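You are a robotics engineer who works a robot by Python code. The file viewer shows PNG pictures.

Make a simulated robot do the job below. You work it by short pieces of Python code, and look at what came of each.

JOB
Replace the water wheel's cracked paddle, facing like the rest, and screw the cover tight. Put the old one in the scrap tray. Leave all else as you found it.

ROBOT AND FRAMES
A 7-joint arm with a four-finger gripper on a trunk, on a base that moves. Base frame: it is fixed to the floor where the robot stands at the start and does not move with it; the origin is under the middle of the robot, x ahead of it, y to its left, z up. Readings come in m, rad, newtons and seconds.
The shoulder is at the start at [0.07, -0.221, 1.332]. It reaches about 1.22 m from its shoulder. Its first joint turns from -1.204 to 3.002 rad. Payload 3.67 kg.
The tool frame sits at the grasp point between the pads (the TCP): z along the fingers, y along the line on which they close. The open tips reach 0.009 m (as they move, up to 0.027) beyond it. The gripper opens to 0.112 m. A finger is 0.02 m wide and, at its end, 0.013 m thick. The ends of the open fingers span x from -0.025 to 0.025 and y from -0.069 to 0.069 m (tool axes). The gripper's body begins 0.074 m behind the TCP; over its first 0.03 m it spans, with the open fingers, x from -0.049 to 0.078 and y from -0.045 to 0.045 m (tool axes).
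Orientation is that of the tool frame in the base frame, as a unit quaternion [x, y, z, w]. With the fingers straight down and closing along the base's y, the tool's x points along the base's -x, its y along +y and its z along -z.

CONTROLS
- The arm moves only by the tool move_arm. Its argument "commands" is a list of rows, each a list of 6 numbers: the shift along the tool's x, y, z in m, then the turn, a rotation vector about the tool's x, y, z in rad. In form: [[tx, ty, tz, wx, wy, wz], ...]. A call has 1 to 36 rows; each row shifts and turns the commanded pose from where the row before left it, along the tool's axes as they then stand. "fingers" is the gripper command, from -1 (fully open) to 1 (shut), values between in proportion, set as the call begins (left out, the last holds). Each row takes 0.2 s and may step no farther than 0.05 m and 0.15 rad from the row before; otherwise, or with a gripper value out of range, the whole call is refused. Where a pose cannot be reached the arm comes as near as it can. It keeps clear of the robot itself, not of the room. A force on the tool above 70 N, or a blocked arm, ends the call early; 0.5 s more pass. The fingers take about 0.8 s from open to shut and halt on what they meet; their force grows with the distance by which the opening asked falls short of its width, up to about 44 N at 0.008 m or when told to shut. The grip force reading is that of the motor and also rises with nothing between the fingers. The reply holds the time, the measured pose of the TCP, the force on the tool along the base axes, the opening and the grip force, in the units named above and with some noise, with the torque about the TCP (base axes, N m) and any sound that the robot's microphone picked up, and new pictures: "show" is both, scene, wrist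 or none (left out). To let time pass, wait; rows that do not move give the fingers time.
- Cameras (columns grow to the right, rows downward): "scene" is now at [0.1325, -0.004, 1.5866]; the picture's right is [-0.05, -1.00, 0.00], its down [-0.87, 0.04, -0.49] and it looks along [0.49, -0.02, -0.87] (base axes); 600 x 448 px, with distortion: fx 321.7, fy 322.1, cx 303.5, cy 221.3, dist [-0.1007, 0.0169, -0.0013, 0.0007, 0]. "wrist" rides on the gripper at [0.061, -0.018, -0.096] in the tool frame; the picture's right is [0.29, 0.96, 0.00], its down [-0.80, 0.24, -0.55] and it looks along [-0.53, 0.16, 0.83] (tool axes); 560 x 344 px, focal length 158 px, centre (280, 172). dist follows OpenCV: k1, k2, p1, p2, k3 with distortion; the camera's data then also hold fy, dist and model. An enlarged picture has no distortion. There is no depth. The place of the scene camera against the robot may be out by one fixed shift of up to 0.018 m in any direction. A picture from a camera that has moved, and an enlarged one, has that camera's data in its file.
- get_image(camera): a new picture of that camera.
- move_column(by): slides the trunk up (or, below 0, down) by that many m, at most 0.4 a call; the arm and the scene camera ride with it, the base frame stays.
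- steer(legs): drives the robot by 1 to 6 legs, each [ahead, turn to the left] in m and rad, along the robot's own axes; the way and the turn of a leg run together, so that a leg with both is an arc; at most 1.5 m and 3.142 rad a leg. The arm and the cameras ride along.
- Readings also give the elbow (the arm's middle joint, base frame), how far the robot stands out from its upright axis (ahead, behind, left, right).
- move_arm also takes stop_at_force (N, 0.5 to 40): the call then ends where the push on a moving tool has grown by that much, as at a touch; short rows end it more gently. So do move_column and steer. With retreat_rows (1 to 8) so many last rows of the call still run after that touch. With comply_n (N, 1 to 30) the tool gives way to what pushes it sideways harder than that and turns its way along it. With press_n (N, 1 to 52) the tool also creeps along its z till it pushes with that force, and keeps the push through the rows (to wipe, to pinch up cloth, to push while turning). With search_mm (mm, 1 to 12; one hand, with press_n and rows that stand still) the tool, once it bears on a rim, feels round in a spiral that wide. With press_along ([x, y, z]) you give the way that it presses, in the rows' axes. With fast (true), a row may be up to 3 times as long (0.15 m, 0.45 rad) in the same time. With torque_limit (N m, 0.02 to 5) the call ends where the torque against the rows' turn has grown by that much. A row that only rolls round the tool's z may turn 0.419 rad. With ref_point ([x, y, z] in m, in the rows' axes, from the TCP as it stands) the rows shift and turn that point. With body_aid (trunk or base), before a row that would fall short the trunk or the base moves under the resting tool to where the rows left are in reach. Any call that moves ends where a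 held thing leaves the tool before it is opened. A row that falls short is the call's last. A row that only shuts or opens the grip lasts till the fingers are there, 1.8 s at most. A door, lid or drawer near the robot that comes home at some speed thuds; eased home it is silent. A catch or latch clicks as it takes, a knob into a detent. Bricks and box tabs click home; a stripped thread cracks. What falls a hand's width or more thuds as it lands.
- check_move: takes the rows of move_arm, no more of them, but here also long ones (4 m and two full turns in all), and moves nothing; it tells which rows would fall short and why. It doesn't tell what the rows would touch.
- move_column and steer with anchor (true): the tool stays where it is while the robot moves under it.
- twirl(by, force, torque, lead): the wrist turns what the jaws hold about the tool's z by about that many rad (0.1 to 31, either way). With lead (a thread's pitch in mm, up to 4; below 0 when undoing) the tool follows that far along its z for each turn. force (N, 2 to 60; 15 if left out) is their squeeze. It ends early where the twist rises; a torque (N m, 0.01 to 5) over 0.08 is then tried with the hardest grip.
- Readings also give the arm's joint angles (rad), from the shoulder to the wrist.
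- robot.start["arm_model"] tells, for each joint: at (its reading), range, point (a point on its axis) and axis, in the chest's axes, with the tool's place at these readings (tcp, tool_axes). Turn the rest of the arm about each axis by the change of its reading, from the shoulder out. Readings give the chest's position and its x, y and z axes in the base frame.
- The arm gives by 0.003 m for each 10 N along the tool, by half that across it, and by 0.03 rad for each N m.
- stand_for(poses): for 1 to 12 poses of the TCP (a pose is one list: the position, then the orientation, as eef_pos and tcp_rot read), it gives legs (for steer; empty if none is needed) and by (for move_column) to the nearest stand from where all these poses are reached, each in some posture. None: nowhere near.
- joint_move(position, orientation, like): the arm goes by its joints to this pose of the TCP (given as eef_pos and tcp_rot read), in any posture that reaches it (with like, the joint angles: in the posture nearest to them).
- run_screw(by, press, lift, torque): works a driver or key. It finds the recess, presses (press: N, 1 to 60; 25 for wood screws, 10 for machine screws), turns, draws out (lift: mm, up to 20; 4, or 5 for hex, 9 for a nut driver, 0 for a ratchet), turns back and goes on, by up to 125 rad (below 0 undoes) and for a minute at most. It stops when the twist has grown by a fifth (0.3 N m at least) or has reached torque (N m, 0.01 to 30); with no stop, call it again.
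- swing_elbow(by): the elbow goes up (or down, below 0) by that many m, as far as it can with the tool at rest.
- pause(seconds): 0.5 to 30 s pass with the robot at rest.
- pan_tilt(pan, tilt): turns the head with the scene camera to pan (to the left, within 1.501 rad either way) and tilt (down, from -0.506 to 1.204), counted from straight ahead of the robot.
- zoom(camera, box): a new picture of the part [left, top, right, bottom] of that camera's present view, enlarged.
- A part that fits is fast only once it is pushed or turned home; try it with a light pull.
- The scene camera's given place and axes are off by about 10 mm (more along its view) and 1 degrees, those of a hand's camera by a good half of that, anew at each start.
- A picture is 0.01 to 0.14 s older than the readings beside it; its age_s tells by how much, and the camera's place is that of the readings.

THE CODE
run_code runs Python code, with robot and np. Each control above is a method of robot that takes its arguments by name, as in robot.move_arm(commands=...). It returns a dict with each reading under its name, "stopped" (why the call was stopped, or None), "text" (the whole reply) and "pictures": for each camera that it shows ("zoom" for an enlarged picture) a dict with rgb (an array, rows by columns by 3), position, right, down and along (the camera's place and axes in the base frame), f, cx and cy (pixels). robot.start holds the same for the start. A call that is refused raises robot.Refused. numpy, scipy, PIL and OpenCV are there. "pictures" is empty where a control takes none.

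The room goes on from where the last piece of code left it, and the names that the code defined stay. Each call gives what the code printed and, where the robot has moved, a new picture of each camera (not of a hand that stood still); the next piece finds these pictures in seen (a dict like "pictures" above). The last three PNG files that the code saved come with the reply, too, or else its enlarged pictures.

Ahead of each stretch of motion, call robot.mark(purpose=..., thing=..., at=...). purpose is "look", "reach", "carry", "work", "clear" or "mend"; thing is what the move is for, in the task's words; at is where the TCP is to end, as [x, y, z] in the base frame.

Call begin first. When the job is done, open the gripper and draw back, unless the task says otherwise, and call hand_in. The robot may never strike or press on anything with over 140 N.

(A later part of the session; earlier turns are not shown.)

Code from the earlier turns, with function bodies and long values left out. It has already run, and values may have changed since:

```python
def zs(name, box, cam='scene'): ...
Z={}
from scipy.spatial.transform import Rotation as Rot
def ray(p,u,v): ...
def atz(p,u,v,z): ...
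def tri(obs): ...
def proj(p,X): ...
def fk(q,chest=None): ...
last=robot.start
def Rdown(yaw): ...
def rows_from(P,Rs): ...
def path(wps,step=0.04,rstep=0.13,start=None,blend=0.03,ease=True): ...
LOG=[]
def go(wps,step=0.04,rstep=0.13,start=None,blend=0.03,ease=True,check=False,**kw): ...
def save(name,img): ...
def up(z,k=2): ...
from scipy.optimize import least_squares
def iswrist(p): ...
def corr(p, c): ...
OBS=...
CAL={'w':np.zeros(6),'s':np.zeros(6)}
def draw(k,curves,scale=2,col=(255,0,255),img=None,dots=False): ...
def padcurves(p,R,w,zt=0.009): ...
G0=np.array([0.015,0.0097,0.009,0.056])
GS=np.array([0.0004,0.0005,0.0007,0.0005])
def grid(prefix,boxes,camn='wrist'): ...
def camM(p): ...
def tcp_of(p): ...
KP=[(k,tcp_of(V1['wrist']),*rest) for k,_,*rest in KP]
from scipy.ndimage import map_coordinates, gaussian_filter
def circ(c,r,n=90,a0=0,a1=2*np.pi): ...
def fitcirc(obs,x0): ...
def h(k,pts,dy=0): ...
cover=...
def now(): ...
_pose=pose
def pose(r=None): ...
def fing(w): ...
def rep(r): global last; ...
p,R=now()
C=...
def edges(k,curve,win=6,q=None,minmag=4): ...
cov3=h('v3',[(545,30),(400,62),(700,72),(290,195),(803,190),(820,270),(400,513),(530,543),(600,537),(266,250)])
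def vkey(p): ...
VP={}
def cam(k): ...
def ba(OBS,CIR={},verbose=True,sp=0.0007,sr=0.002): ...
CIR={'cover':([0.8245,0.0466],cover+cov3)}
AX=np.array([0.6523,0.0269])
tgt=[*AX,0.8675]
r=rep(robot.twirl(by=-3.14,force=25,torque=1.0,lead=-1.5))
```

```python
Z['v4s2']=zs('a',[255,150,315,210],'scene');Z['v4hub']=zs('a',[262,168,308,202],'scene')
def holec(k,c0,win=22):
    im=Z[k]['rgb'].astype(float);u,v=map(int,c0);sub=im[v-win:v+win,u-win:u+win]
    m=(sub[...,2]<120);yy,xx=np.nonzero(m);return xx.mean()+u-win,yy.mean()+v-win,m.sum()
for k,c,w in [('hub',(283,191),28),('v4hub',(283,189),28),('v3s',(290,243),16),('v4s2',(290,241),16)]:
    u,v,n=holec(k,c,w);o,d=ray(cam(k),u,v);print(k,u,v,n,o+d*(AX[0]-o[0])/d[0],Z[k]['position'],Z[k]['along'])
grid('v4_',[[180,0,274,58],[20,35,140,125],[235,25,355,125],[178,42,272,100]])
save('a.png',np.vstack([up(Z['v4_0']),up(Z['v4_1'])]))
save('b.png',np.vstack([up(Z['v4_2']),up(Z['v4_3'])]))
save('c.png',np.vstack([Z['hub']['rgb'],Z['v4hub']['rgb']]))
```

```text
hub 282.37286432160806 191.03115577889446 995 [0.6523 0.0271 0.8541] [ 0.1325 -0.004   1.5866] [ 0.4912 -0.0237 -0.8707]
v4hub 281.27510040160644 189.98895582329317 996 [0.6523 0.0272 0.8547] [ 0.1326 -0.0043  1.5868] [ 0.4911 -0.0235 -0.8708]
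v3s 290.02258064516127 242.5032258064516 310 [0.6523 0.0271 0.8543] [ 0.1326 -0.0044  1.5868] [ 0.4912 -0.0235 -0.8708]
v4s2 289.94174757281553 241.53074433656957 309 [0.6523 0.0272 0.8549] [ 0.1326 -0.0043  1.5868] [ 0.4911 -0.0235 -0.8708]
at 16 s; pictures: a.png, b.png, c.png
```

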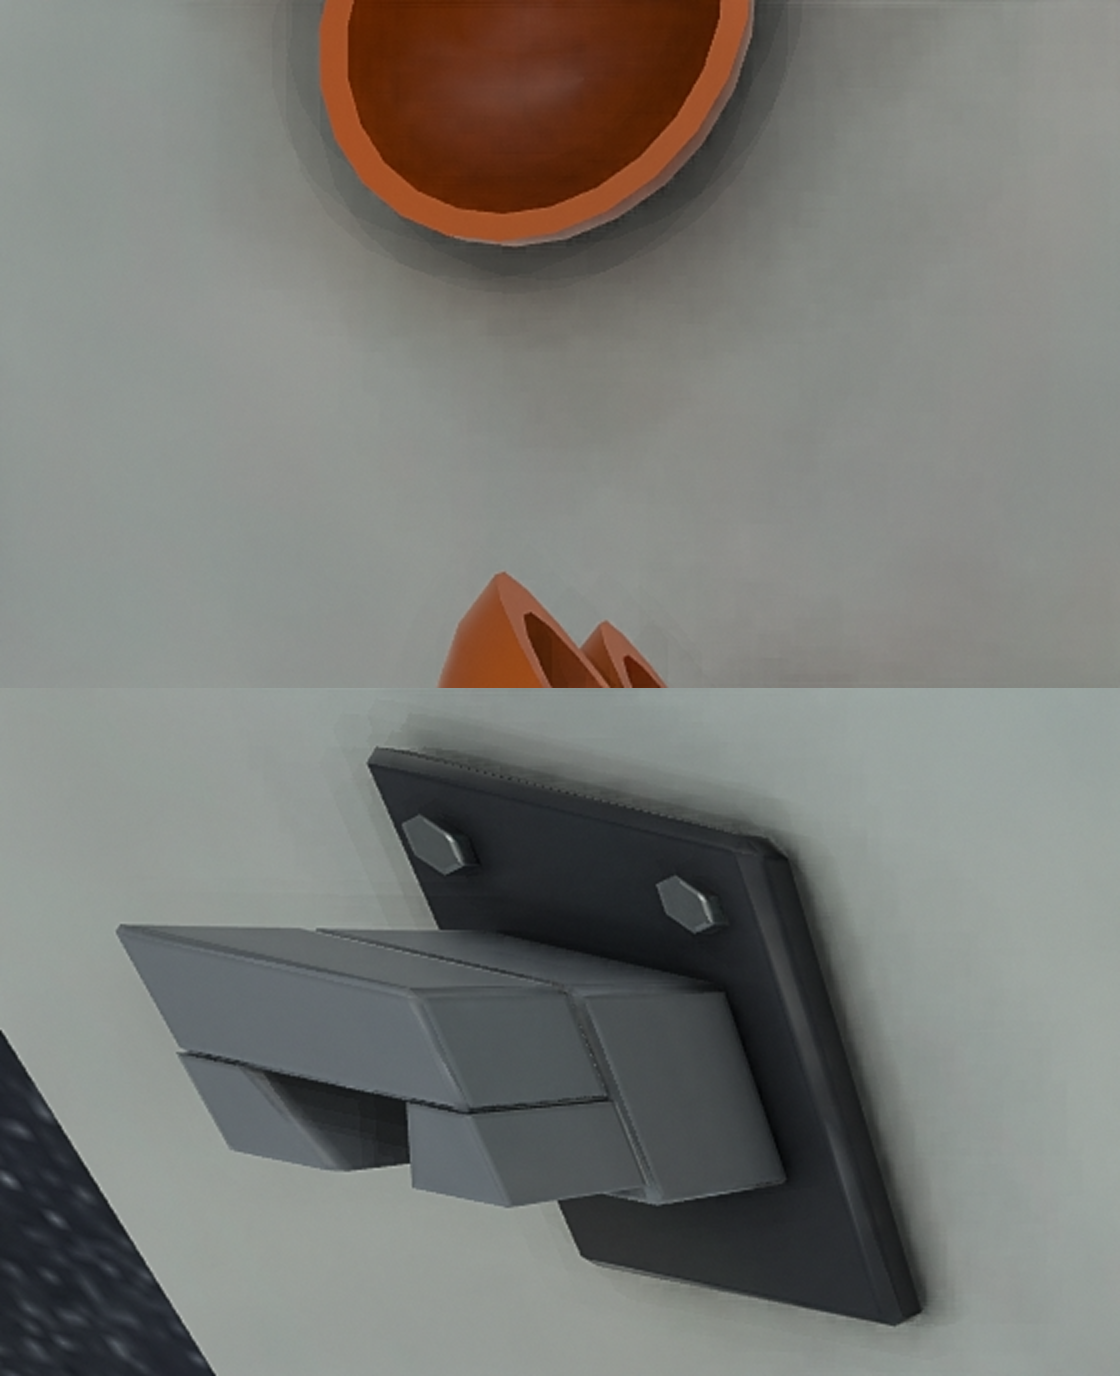

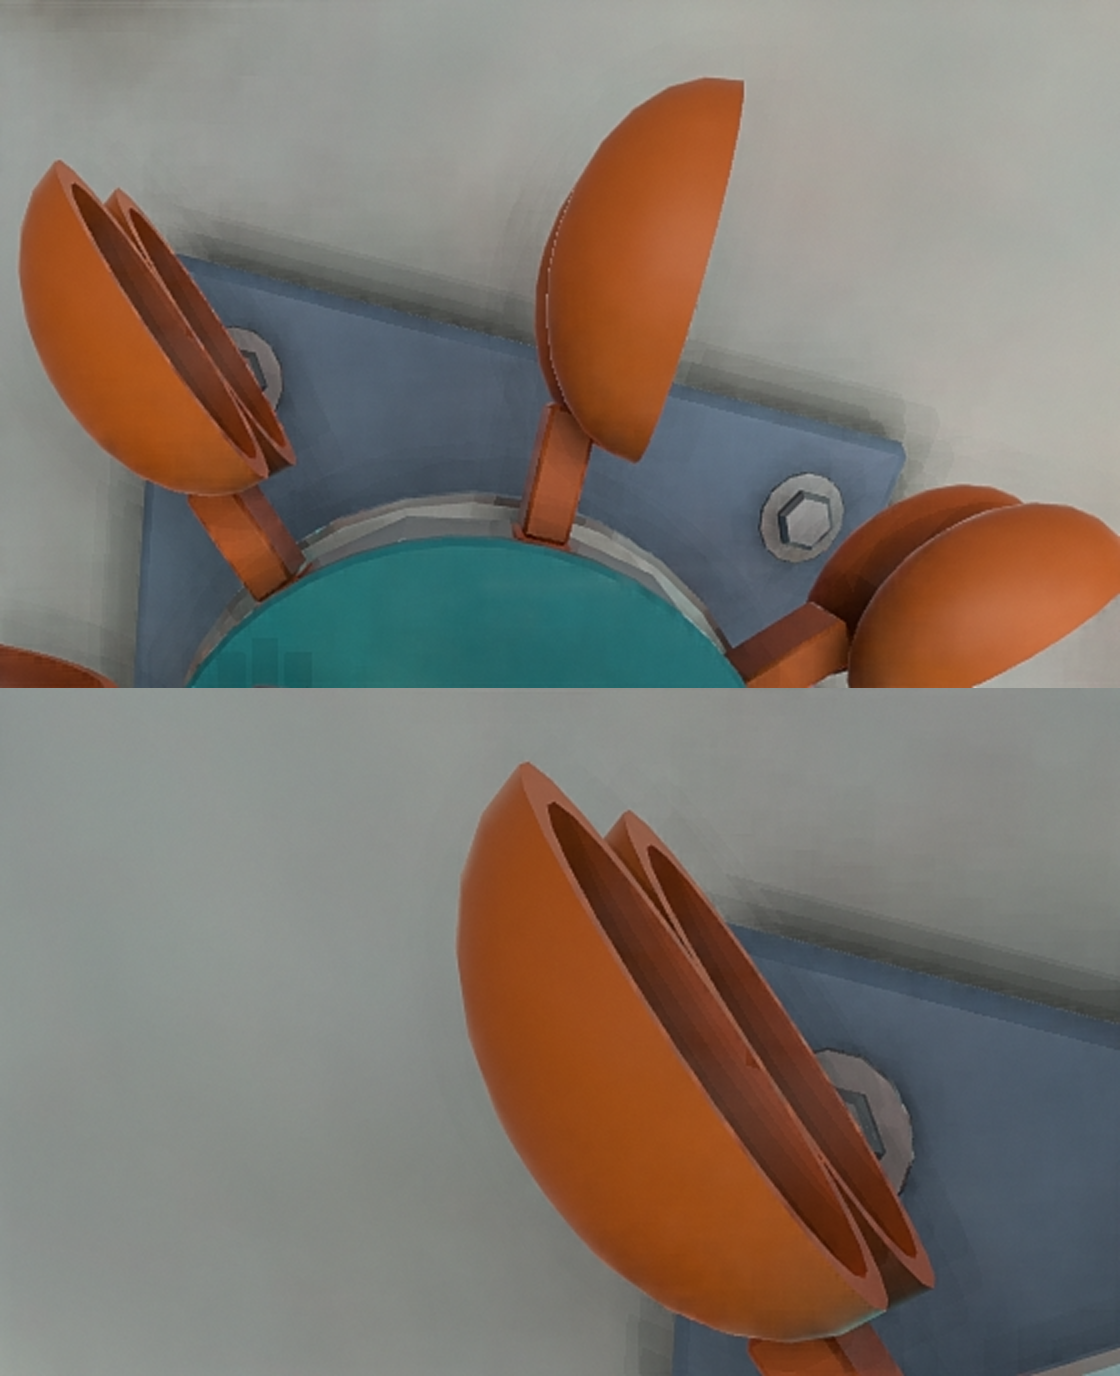

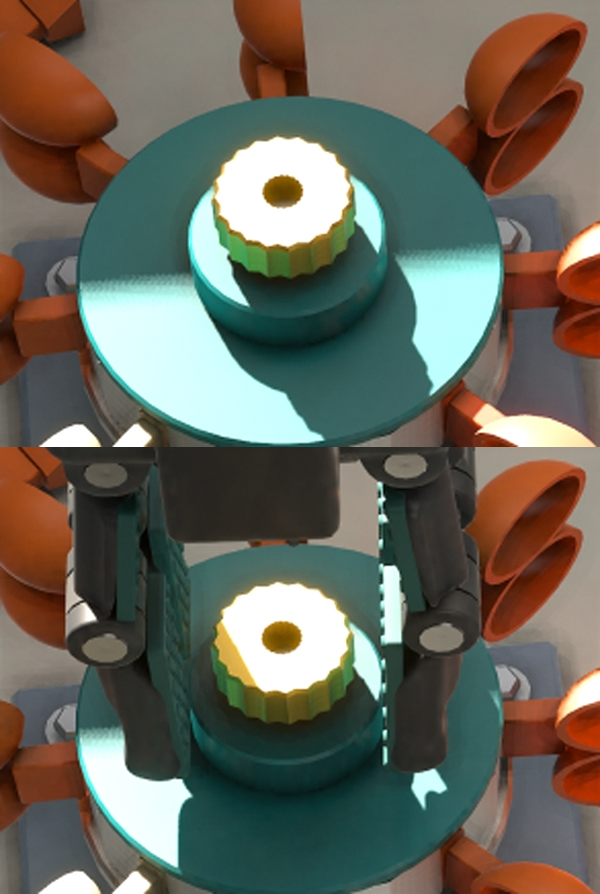

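```python
OBS['hbolt'].append(('v4_1',343,108));OBS['htopFL'].append(('v4_1',60,119));OBS['htopFR'].append(('v4_1',205,151));OBS['hblockNR'].append(('v4_1',392,247))
OBS['nut2']=[('v4',268.5,210),('v4hub',281.3,190)]
OBS['htopNR']=[('v4_1',255,259),('v2_4',362,210),('s_holder',320,211)]
OBS['htopNRi']=[('v4_1',206.5,250),('v2_4',403.5,219),('s_holder',279,215)]
cov4=h('v4',[(560,46),(400,80),(700,90),(290,205),(800,230),(540,541),(420,520)])
cv_=[]
for k,a in [('v4',[(-1.3,1.3),(2.6,3.6)]),('v3',[(1.9,4.4),(-0.5,0.4)]),('v2_0',[(-1.6,1.6)]),('v2_5',[(2.8,4.8)]),('v1_b',[(0,3.1)]),('hub',[(-1.6,1.6)])]:
    for a0,a1 in a: cv_+=edges(k,circ([*AX,0.8265],0.0459,int((a1-a0)*4),a0,a1),win=7)
print(len(cv_))
CIR={'cover':([0.8265,0.046],cv_)}
PT=ba(OBS,CIR)
from scipy.spatial import ConvexHull
PM=dict(a=0.018,b=0.0115,c=0.016,rc=0.076,n0=0.008,v0=0.011,t=0.0065,hs=0.014,r1=0.060,rn=0.046,re=0.034,wn=0.009,we=0.017,hr=0.016)
def cup_pts(m,sv,nu=36,nv=9):
    th=np.linspace(0,2*np.pi,nu,endpoint=False)[None];ph=np.linspace(0,np.pi/2,nv)[:,None]
    return np.c_[(m['rc']+m['a']*np.cos(ph)*np.cos(th)).ravel(),-(m['n0']-m['c']*np.sin(ph)+0*th).ravel(),(sv*m['v0']+m['b']*np.cos(ph)*np.sin(th)).ravel()]
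def rim(m,sv,n=60,d=0):
    th=np.linspace(0,2*np.pi,n);return np.c_[m['rc']+(m['a']-d)*np.cos(th),np.full(n,-m['n0']),sv*m['v0']+(m['b']-d)*np.sin(th)]
def prism(poly,hh):
    P=np.array(poly+poly[:1]);C=[np.c_[P,np.full(len(P),s*hh/2)] for s in (1,-1)]
    return C+[np.array([[*p,-hh/2],[*p,hh/2]]) for p in poly]
def stem(m): return prism([(m['rn'],m['t']/2),(m['r1'],m['t']/2),(m['r1'],-m['t']/2),(m['rn'],-m['t']/2)],m['hs'])
def root(m): return prism([(m['re'],m['we']/2),(m['rn'],m['wn']/2),(m['rn'],-m['wn']/2),(m['re'],-m['we']/2)],m['hr'])
# paddle frame: X radial, Z up, cups open toward -Y
def hull3(q,X):
    uv=proj(q,X);i=ConvexHull(uv).vertices;return X[np.r_[i,i[0]]]
def pcurves(k,m,T,parts='crs'):
    p,R=T;q=cam(k);C=[]
    if 'c' in parts: C+=[hull3(q,p+R.apply(cup_pts(m,s))) for s in (1,-1)]+[p+R.apply(rim(m,s)) for s in (1,-1)]
    if 's' in parts: C+=[p+R.apply(c) for c in stem(m)]
    if 'r' in parts: C+=[p+R.apply(c) for c in root(m)]
    return C
WH=dict(x=AX[0],y=AX[1],z=0.813,yaw=np.radians(4.3))
def slotT(i,w=None):
    w=w or WH;return np.array([w['x'],w['y'],w['z']]),Rot.from_euler('z',w['yaw']+i*np.pi/4)
def wheelc(k,idx=range(8)): return sum([pcurves(k,PM,slotT(i),'cs') for i in idx],[])
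save('a.png',draw('v4_2',wheelc('v4_2',[7,0,1])));save('b.png',draw('s_wheel',wheelc('s_wheel')));save('c.png',draw('v1_b',wheelc('v1_b',[2,3])))
```

```text
70
cost 393.7236610419618 n 256
w [ 0.0004 -0.0042 -0.0046  0.0072 -0.0124 -0.0011] [0.0003 0.0005 0.001  0.0027 0.002  0.0021]
s [-0.0002  0.009   0.0162 -0.0073 -0.002   0.0021] [0.0025 0.0029 0.0037 0.0033 0.0027 0.0026]
g [0.0149 0.0097 0.009  0.0558]
[0.3219 0.1969 1.1336] [ 0.0002  0.0008  0.     -0.0026  0.0008 -0.0009]
[0.53   0.071  1.0331] [-0.0002 -0.0001 -0.0011  0.0001 -0.0012  0.001 ]
[0.5915 0.0108 0.9932] [ 0.0004 -0.001   0.0001  0.0011 -0.0001 -0.0019]
[0.594  0.0087 0.9606] [-0.      0.0009  0.0017 -0.0005  0.0007  0.0001]
[0.7125 0.0446 0.9646] [ 0.0001  0.0004  0.0001  0.001  -0.0003  0.    ]
hbolt [0.6694 0.2423 0.7583] [0.0008 0.0011 0.0015] [[1.9, 1.0], [1.9, 1.0], [-0.2, 0.2], [0.3, 0.3], [-0.1, -0.1]]
htopFL [0.657  0.2737 0.7951] [0.0008 0.0011 0.0013] [[1.8, 2.0], [-0.4, -0.8], [0.0, -0.3], [-1.1, -0.6]]
htopFR [0.659  0.2423 0.796 ] [0.0007 0.001  0.0013] [[0.3, 0.3], [0.5, -0.0], [-1.4, -0.4], [-1.2, 0.6]]
hblockNR [0.6319 0.2411 0.7563] [0.0008 0.0011 0.0015] [[2.7, -0.8], [1.7, -1.4], [0.3, -0.4], [-0.3, -1.7]]
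boltNL [0.5997 0.0737 0.7602] [0.0006 0.0005 0.0015] [[-0.0, -0.1], [0.5, 2.3], [-0.2, 3.2], [0.1, 4.2], [-1.0, 0.3], [4.1, -2.2]]
boltNR [ 0.6052 -0.0261  0.7625] [0.001  0.0008 0.0023] [[0.5, -0.7], [0.3, -0.3]]
nut [0.6528 0.0269 0.8533] [0.0005 0.0004 0.0011] [[-0.4, 0.3], [-0.4, 0.5], [0.3, -0.0], [-0.4, 0.5], [0.7, -1.1]]
cupF [0.7722 0.1223 0.7621] [0.0015 0.0008 0.002 ] [[-0.5, 0.4], [-0.8, -0.1], [0.2, 0.1], [-0.6, 0.3]]
cupN [0.7546 0.1104 0.7628] [0.0019 0.0008 0.0025] [[-0.5, 0.8], [0.6, 1.1], [-3.0, 0.3]]
rootEF [0.7928 0.0884 0.7642] [0.0017 0.0008 0.0022] [[-0.3, 0.2], [0.2, -0.9], [-0.9, 0.5], [0.1, 0.2]]
rootEN [0.7798 0.0791 0.7632] [0.0017 0.0007 0.0022] [[-0.4, -1.0], [-0.5, -0.3], [-0.1, -3.3], [0.1, 0.2]]
rootNF [0.7868 0.0973 0.7589] [0.0017 0.0008 0.0022] [[0.0, -0.7], [-0.4, -0.6], [0.4, -0.6], [0.2, -0.1]]
nut2 [0.6526 0.027  0.8542] [0.0006 0.0005 0.0011] [[0.1, 0.0], [-0.1, 0.0]]
htopNR [0.6344 0.2398 0.796 ] [0.0007 0.0011 0.0014] [[1.8, 0.5], [0.1, -0.1], [-9.8, -32.0]]
htopNRi [0.6335 0.251  0.7962] [0.0008 0.0012 0.0014] [[1.8, 0.6], [0.1, 0.0], [-7.7, -32.2]]
['cover'] [0.6528 0.027  0.8259 0.0458] [0.0005 0.0004 0.0011 0.0002]
at 16 s; pictures: a.png, b.png, c.png
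```

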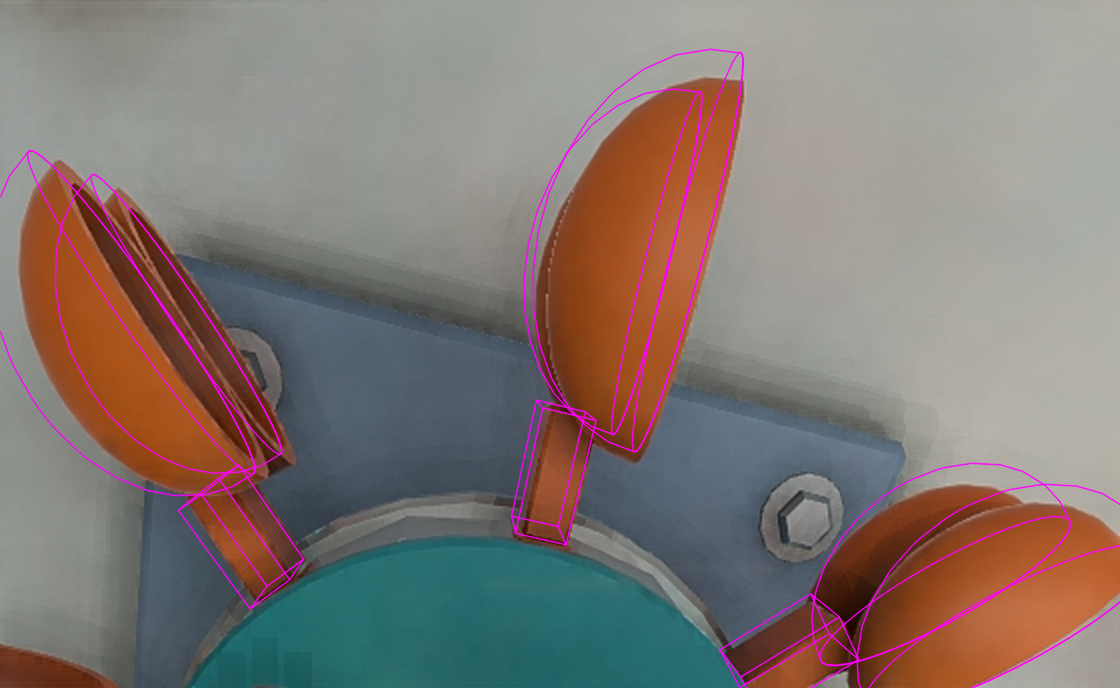

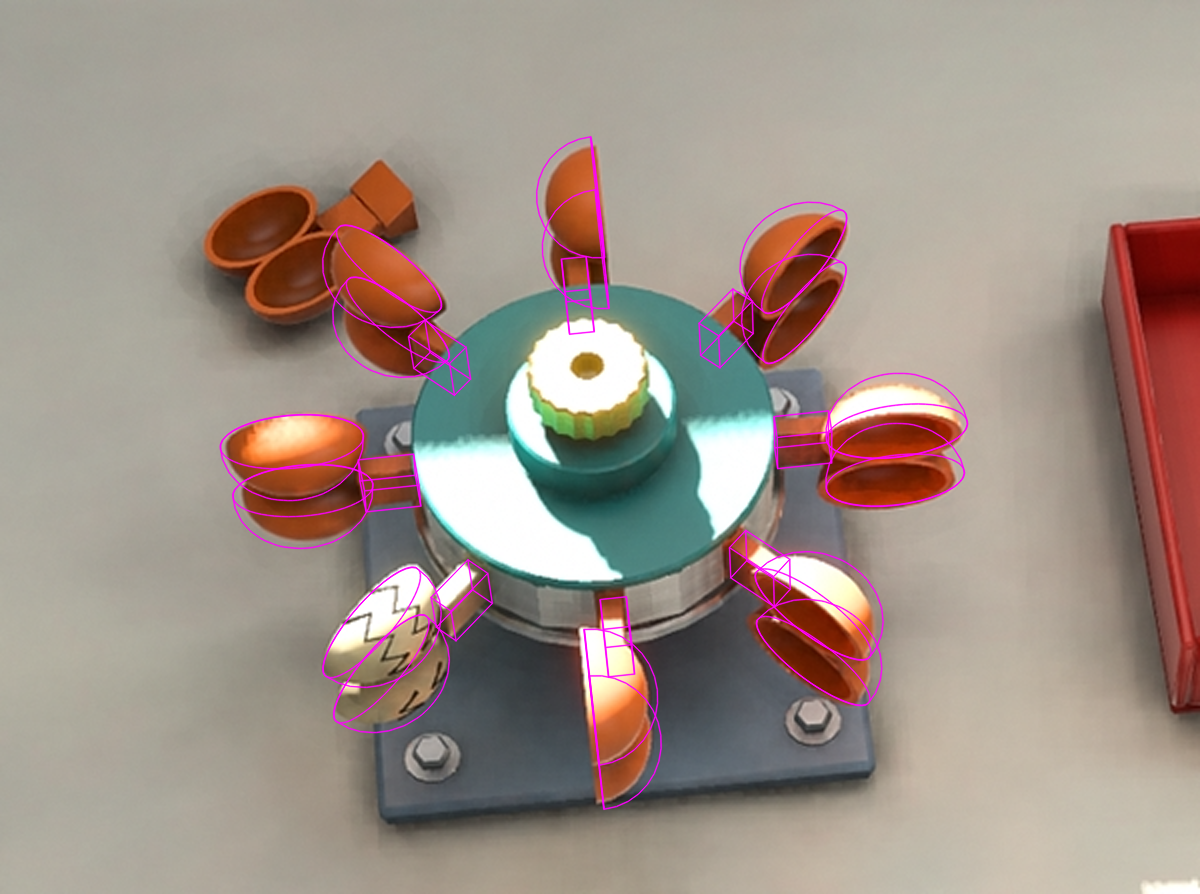

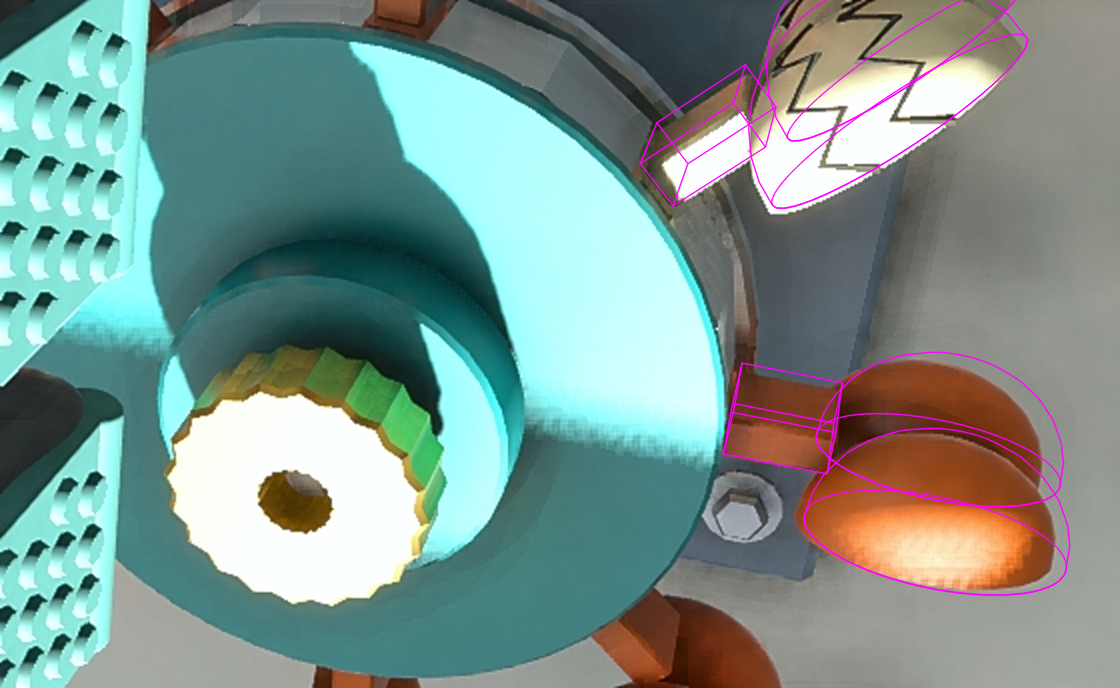

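```python
OBS['htopNR']=OBS['htopNR'][:2];OBS['htopNRi']=OBS['htopNRi'][:2]
OBS['boltNL']=[o for o in OBS['boltNL'] if o[0] not in('w_spare','v1_a','crack')]
PT=ba(OBS,CIR)
AX=PT['nut'][:2].copy()
def resample(c,n):
    s=np.r_[0,np.cumsum(np.linalg.norm(np.diff(c,axis=0),axis=1))];t=np.linspace(0,s[-1],n,endpoint=False)
    return np.c_[[np.interp(t,s,c[:,i]) for i in range(c.shape[1])]].T
def hulldist(uv,pts):
    eq=ConvexHull(uv).equations;return (pts@eq[:,:2].T+eq[:,2]).max(1)
def cupedges(k,m,T,win,n=40):
    # outline points of the two cups that are not inside the other cup or near the stem
    p,R=T;q=cam(k);out=[]
    U={s:proj(q,p+R.apply(cup_pts(m,s))) for s in (1,-1)}
    st=proj(q,p+R.apply(np.vstack(stem(m))))
    dist={s:np.linalg.norm(p+R.apply([m['rc'],0,s*m['v0']])-q['position']) for s in (1,-1)}
    for s in (1,-1):
        c=resample(hull3(q,p+R.apply(cup_pts(m,s))),n)
        E=edges(k,c,win,q,minmag=6)
        if not E: continue
        E=np.array([e[1:] for e in E]);ok=(hulldist(U[-s],E)>3)&(hulldist(st,E)>3)
        if ok.any(): out.append((s,E[ok]))
    return out
views=[('v4_2',[7,0,1]),('v4_3',[1]),('s_wheel',[0,2,3,4,5,6,7]),('v1_b',[2,3]),('v1_a',[4,3]),('v1_c',[0,1,2]),('v2_1',[3]),('v2_3',[4,5]),('v2_2',[1]),('v4',[2,7]),('crack',[3,4]),('w_spare',[1,2])]
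keys=['a','b','c','rc','n0','v0'];wk=['x','y','z','yaw']
PM.update(a=0.0175,c=0.0145,rc=0.075,n0=0.008)
for it,win in enumerate([9,6,4,3]):
    D=[(k,i,s,E) for k,idx in views for i in idx for s,E in cupedges(k,PM,slotT(i),win)]
    QQ={k:cam(k) for k,_ in views}
    def res(x):
        m=dict(PM,**dict(zip(keys,x)));w=dict(zip(wk,x[6:]));out=[];CP={s:cup_pts(m,s) for s in (1,-1)}
        for k,i,s,E in D:
            p,R=slotT(i,w);out.append(hulldist(proj(QQ[k],p+R.apply(CP[s])),E))
        return np.concatenate(out)
    s=least_squares(res,[PM[k] for k in keys]+[WH[k] for k in wk],x_scale=[0.001]*9+[0.01],loss='cauchy',f_scale=1.0)
    PM.update(zip(keys,s.x));WH.update(zip(wk,s.x[6:]));print(s.x,np.median(np.abs(s.fun)),len(s.fun))
print(np.degrees(WH['yaw']))
PM.update(t=0.0055,hs=0.013,r1=0.059)
save('a.png',draw('v4_2',wheelc('v4_2',[7,0,1])));save('b.png',draw('s_wheel',wheelc('s_wheel')));save('c.png',draw('v1_b',wheelc('v1_b',[2,3])))
```

```text
cost 177.60132708849463 n 246
w [ 0.0005 -0.0044 -0.0046  0.006  -0.0132 -0.0006] [0.0003 0.0005 0.001  0.0027 0.0021 0.0021]
s [-0.0008  0.0109  0.0202 -0.0044 -0.0017  0.0006] [0.0027 0.0028 0.0038 0.0033 0.0028 0.0026]
g [0.0149 0.0097 0.009  0.0557]
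[0.3219 0.1969 1.1336] [ 0.0002  0.0006  0.     -0.0029  0.001  -0.0005]
[0.53   0.071  1.0331] [-0.0002 -0.     -0.0012  0.0004 -0.0014  0.0003]
[0.5915 0.0108 0.9932] [ 0.0005 -0.0009  0.0001  0.0012  0.0003 -0.0018]
[0.594  0.0087 0.9606] [ 0.      0.0011  0.0018 -0.0006  0.0008  0.0001]
[0.7125 0.0446 0.9646] [ 0.0001  0.0004  0.      0.0005 -0.0008  0.0006]
hbolt [0.6696 0.2419 0.7588] [0.0008 0.0011 0.0015] [[0.5, 0.5], [1.5, 1.1], [-0.5, 0.5], [0.1, -0.1], [0.1, 0.1]]
htopFL [0.6573 0.2732 0.7956] [0.0008 0.0012 0.0013] [[0.1, 0.6], [-1.0, -0.6], [-0.4, -0.5], [-0.8, -0.1]]
htopFR [0.6592 0.2419 0.7964] [0.0008 0.001  0.0013] [[-1.1, -0.7], [0.0, 0.1], [-1.9, -0.7], [-0.6, 1.1]]
hblockNR [0.6322 0.2406 0.757 ] [0.0008 0.0011 0.0015] [[1.1, -1.4], [1.3, -0.9], [0.3, -0.8], [0.1, -1.3]]
boltNL [0.6001 0.0737 0.7606] [0.0007 0.0006 0.0019] [[-0.5, 0.1], [-1.4, 0.8], [3.9, -1.9]]
boltNR [ 0.605  -0.0257  0.764 ] [0.001  0.0008 0.0022] [[0.3, -0.4], [0.2, -0.1]]
nut [0.6528 0.027  0.8536] [0.0005 0.0004 0.0011] [[-0.1, 0.2], [-0.1, 0.6], [0.6, 0.1], [-0.4, 0.4], [0.7, -1.0]]
cupF [0.772  0.1221 0.7629] [0.0016 0.0009 0.0021] [[-0.5, 0.4], [-0.6, 0.1], [0.2, 0.2], [-0.6, 0.1]]
cupN [0.7544 0.1103 0.7636] [0.0021 0.0009 0.0027] [[-0.5, 0.9], [0.7, 1.3], [-3.0, 0.4]]
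rootEF [0.7926 0.0883 0.765 ] [0.0019 0.0008 0.0023] [[0.0, 0.3], [0.4, -0.6], [-0.7, 0.6], [0.3, 0.3]]
rootEN [0.7796 0.079  0.764 ] [0.0018 0.0008 0.0024] [[-0.1, -0.8], [-0.2, 0.1], [0.0, -3.1], [0.2, 0.2]]
rootNF [0.7866 0.0972 0.7597] [0.0018 0.0009 0.0023] [[0.3, -0.6], [-0.2, -0.3], [0.5, -0.5], [0.3, -0.1]]
nut2 [0.6526 0.0271 0.8545] [0.0006 0.0005 0.0011] [[0.1, 0.0], [-0.0, 0.0]]
htopNR [0.6349 0.2399 0.7963] [0.0007 0.0012 0.0014] [[0.6, -0.3], [0.5, 0.5]]
htopNRi [0.634  0.251  0.7965] [0.0008 0.0013 0.0014] [[0.6, -0.3], [0.6, 0.5]]
['cover'] [0.6528 0.0271 0.8263 0.0456] [0.0005 0.0004 0.0011 0.0002]
[0.0177 0.0105 0.0149 0.0742 0.0083 0.0105 0.6525 0.027  0.8124 0.0654] 0.6973227587941437 1032
[0.0176 0.0106 0.0147 0.0742 0.0084 0.0106 0.6526 0.0269 0.8124 0.0683] 0.6482860983380547 1048
[0.0176 0.0107 0.0147 0.0742 0.0084 0.0105 0.6526 0.0269 0.8124 0.0677] 0.6480261130157743 1048
[0.0176 0.0106 0.0148 0.0742 0.0085 0.0106 0.6526 0.0269 0.8124 0.0686] 0.5678822993773283 1030
3.9332429960147532
at 16 s; pictures: a.png, b.png, c.png
```

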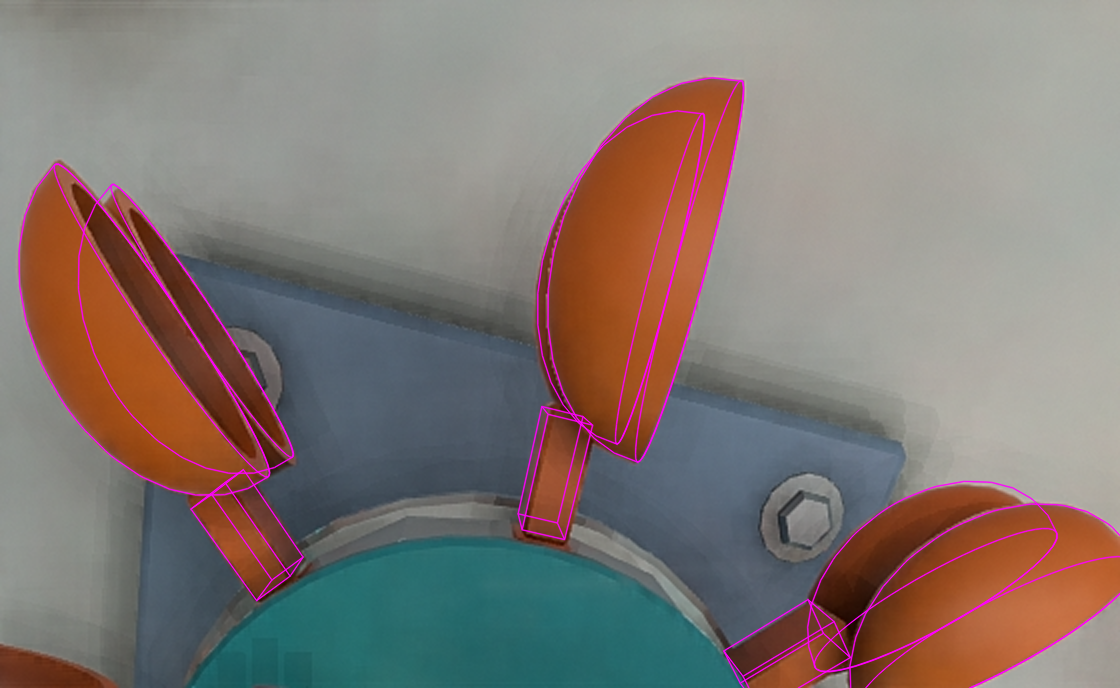

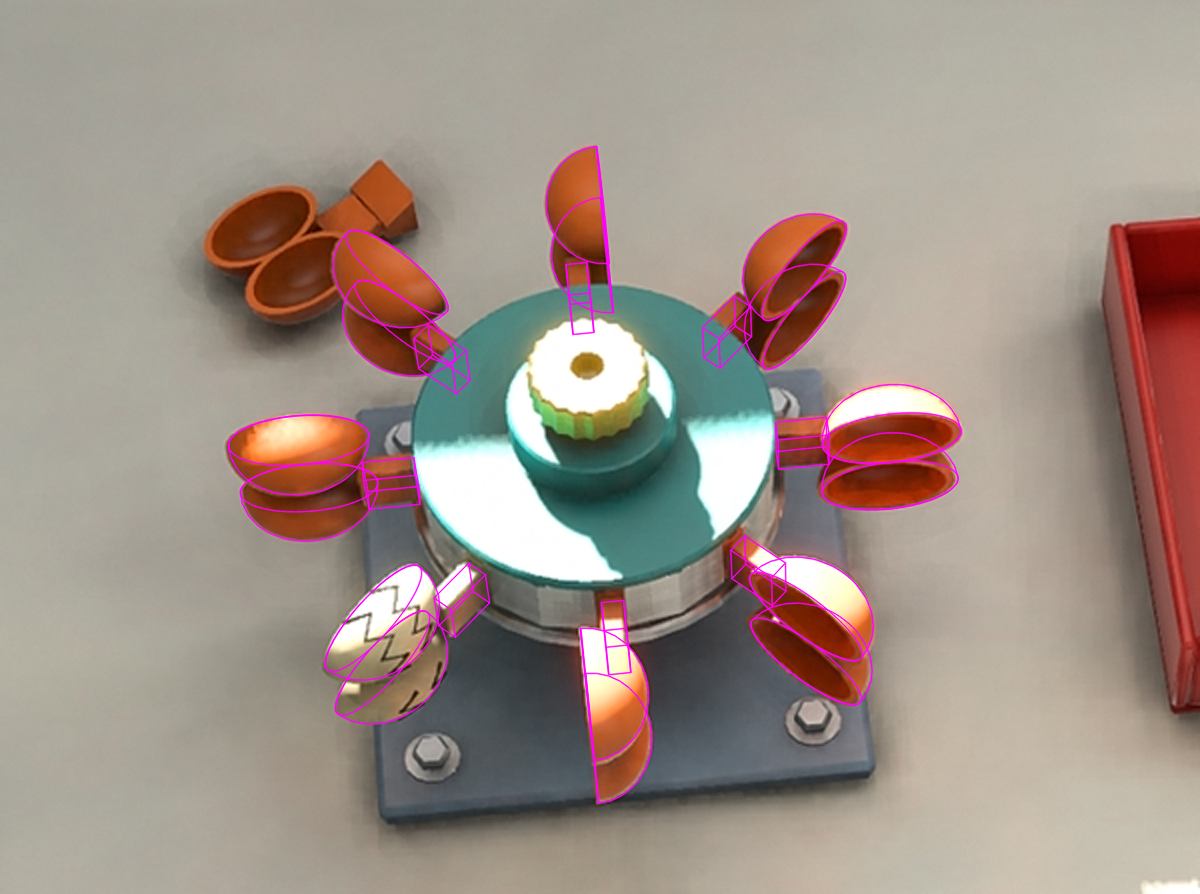

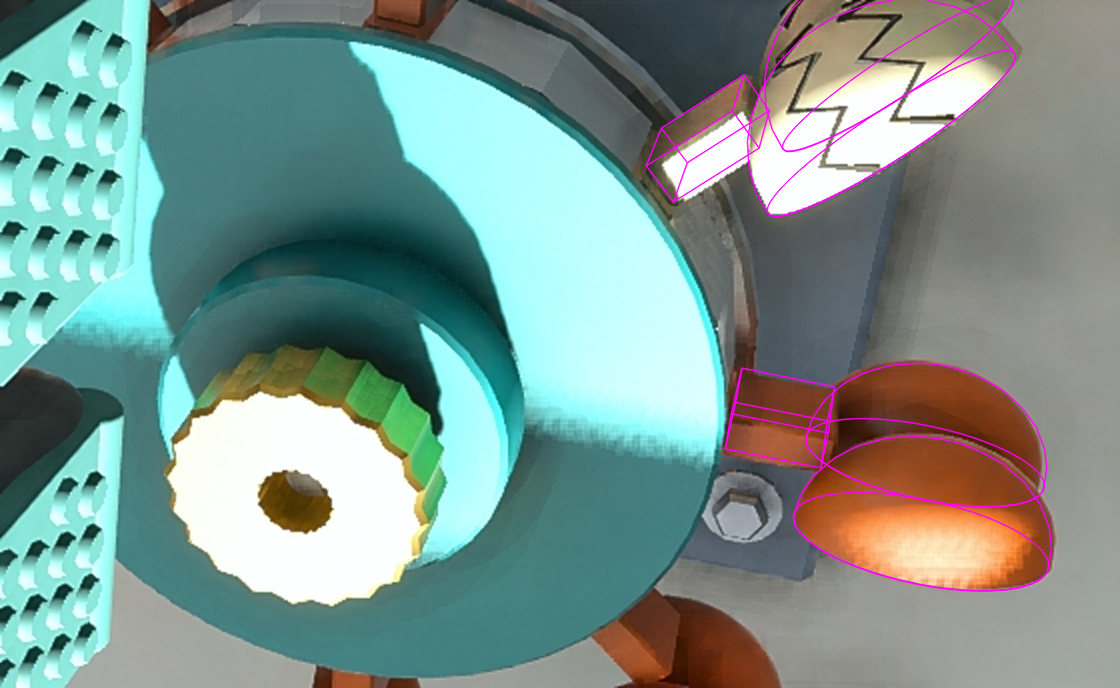

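```python
robot.mark(purpose='work',thing='cover nut',at=[*AX,0.874])
r=rep(robot.twirl(by=-31,force=20,torque=1.0,lead=-1.25));print(r['text'])
Z['v5']=zs('a',[205,95,365,215],'wrist');Z['v5s']=zs('a',[255,150,315,210],'scene')
save('a.png',up(Z['v5']));save('b.png',up(Z['v5s']))
```

```text
t 85.4 pos [0.652  0.027  0.8703] read [0.6533, 0.0263, 0.8712] z [ 0.0035  0.0187 -0.9998] x [0.6682 0.7438 0.0163] 
 F [0.3, 0.7, -0.7] M [0.01, -0.01, 0.02] w 0.04 gf 0.0 stop None q [1.89, 0.136, 0.642, 1.813, -1.367, -0.642, -2.559]
time: 85.4
eef_pos: [0.6533, 0.0263, 0.8712]
tcp_rot: [0.913, 0.407, 0.004, -0.008]
force: [0.3, 0.7, -0.7]
mean force: [0.14, 0.44, 0.14]
moment: [0.01, -0.01, 0.02]
gripper_width: 0.04
grip_force: 0.0
joint angles: [1.89, 0.136, 0.642, 1.813, -1.367, -0.642, -2.559]
elbow: [0.5705, -0.2731, 1.4674]
trunk travel left (down, up): [-0.78, 0.06]
robot x, y, heading: [-0.0005, 0.0001, -0.003]
stands out: [0.704, 0.28, 0.3, 0.351]
chest position: [0.0002, -0.001, 1.331]
chest axes: [[1.0, 0.0, -0.0002], [0.0, 1.0, 0.0002], [0.0002, -0.0002, 1.0]]
head pan, tilt: [-0.049, 1.056]
fingers rolled: -16.581
strokes: 6
at 85 s; pictures: scene, wrist, a.png, b.png
```

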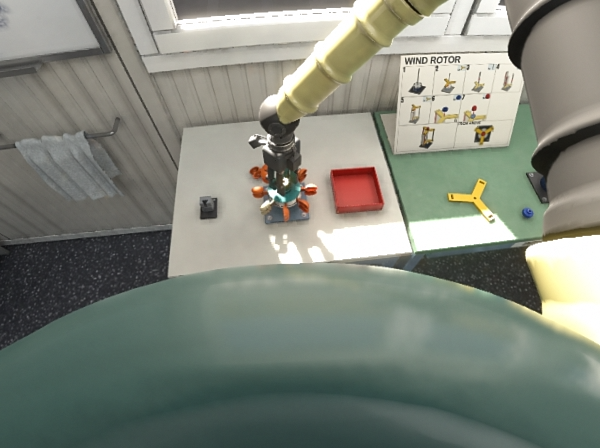

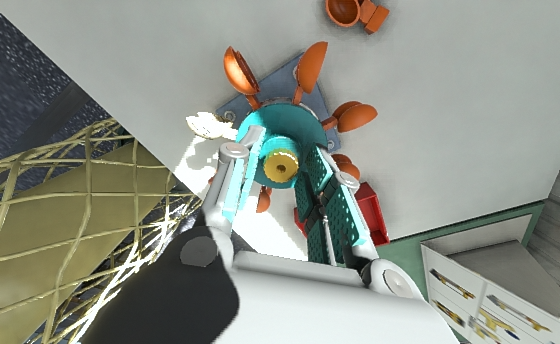

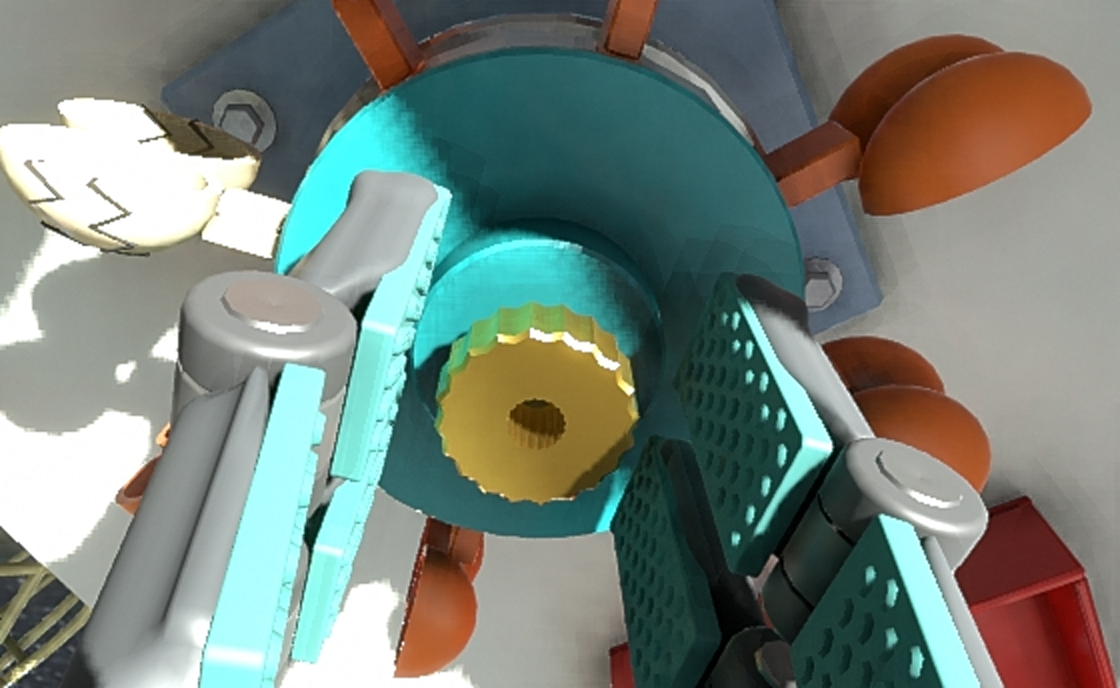

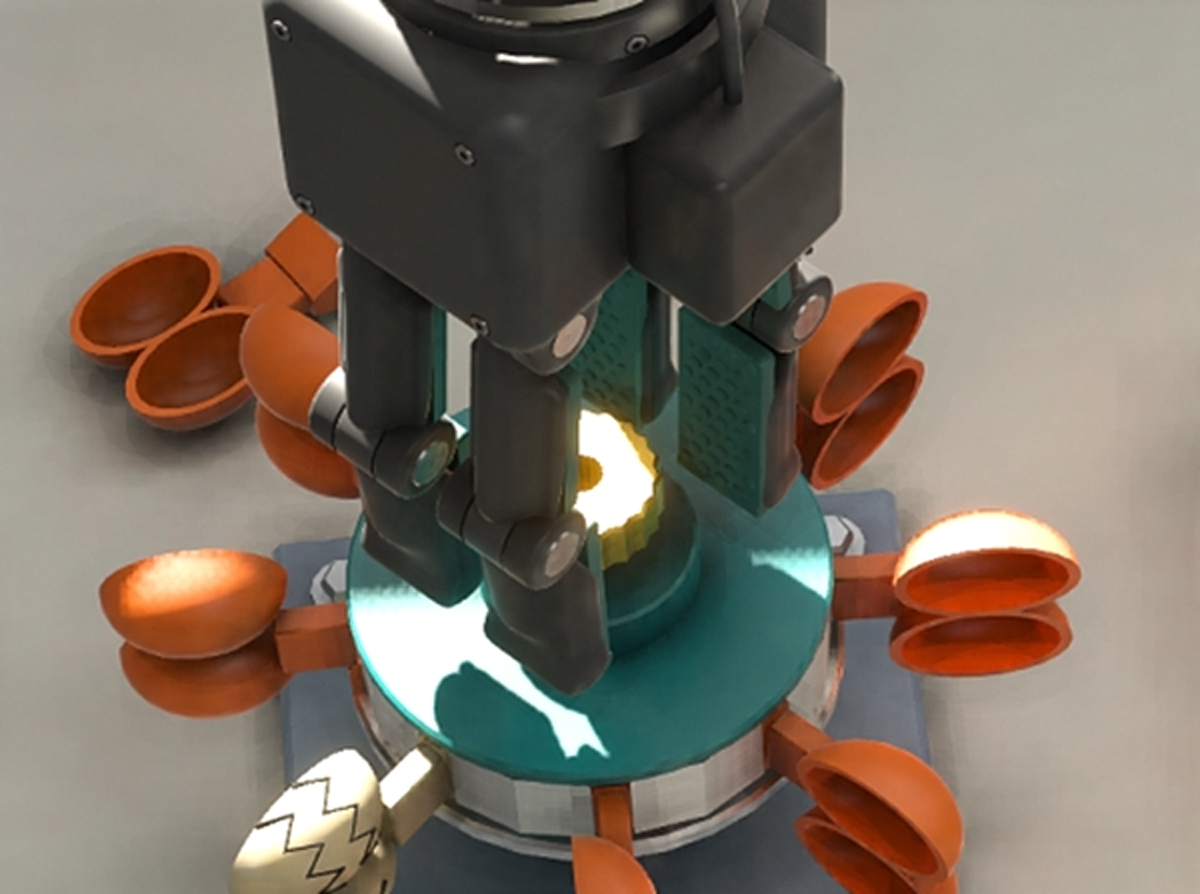

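```python
Z['v5_sp']=zs('a',[305,0,399,58],'wrist');Z['v5_w']=zs('a',[180,30,390,160],'wrist')
robot.mark(purpose='work',thing='cover nut',at=[*AX,0.875])
r=rep(robot.twirl(by=-31,force=20,torque=1.0,lead=-1.25));print(r['text'])
Z['v6']=zs('a',[205,95,365,215],'wrist');Z['v6s']=zs('a',[255,150,315,210],'scene')
save('a.png',up(Z['v6']));save('b.png',up(Z['v6s']));save('c.png',up(Z['v5_sp']))
```

```text
t 152.4 pos [0.651  0.0261 0.8747] read [0.653, 0.0276, 0.8739] z [-0.0058  0.0053 -1.    ] x [0.666  0.746  0.0001] 
 F [0.4, 0.2, -0.1] M [-0.01, -0.02, 0.0] w 0.0392 gf 0.1 stop None q [1.934, 0.077, 0.583, 1.808, -1.26, -0.592, -2.618]
time: 152.4
eef_pos: [0.653, 0.0276, 0.8739]
tcp_rot: [0.912, 0.409, -0.002, -0.005]
force: [0.4, 0.2, -0.1]
mean force: [-0.06, 0.07, -0.22]
moment: [-0.01, -0.02, 0.0]
gripper_width: 0.0392
grip_force: 0.1
joint angles: [1.934, 0.077, 0.583, 1.808, -1.26, -0.592, -2.618]
elbow: [0.5643, -0.2426, 1.4875]
trunk travel left (down, up): [-0.78, 0.06]
robot x, y, heading: [-0.0005, 0.0001, -0.003]
stands out: [0.709, 0.28, 0.3, 0.323]
chest position: [0.0002, -0.001, 1.331]
chest axes: [[1.0, 0.0, -0.0002], [0.0, 1.0, 0.0002], [0.0002, -0.0002, 1.0]]
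head pan, tilt: [-0.049, 1.056]
fingers rolled: -15.708
strokes: 6
at 152 s; pictures: scene, wrist, a.png, b.png, c.png
```

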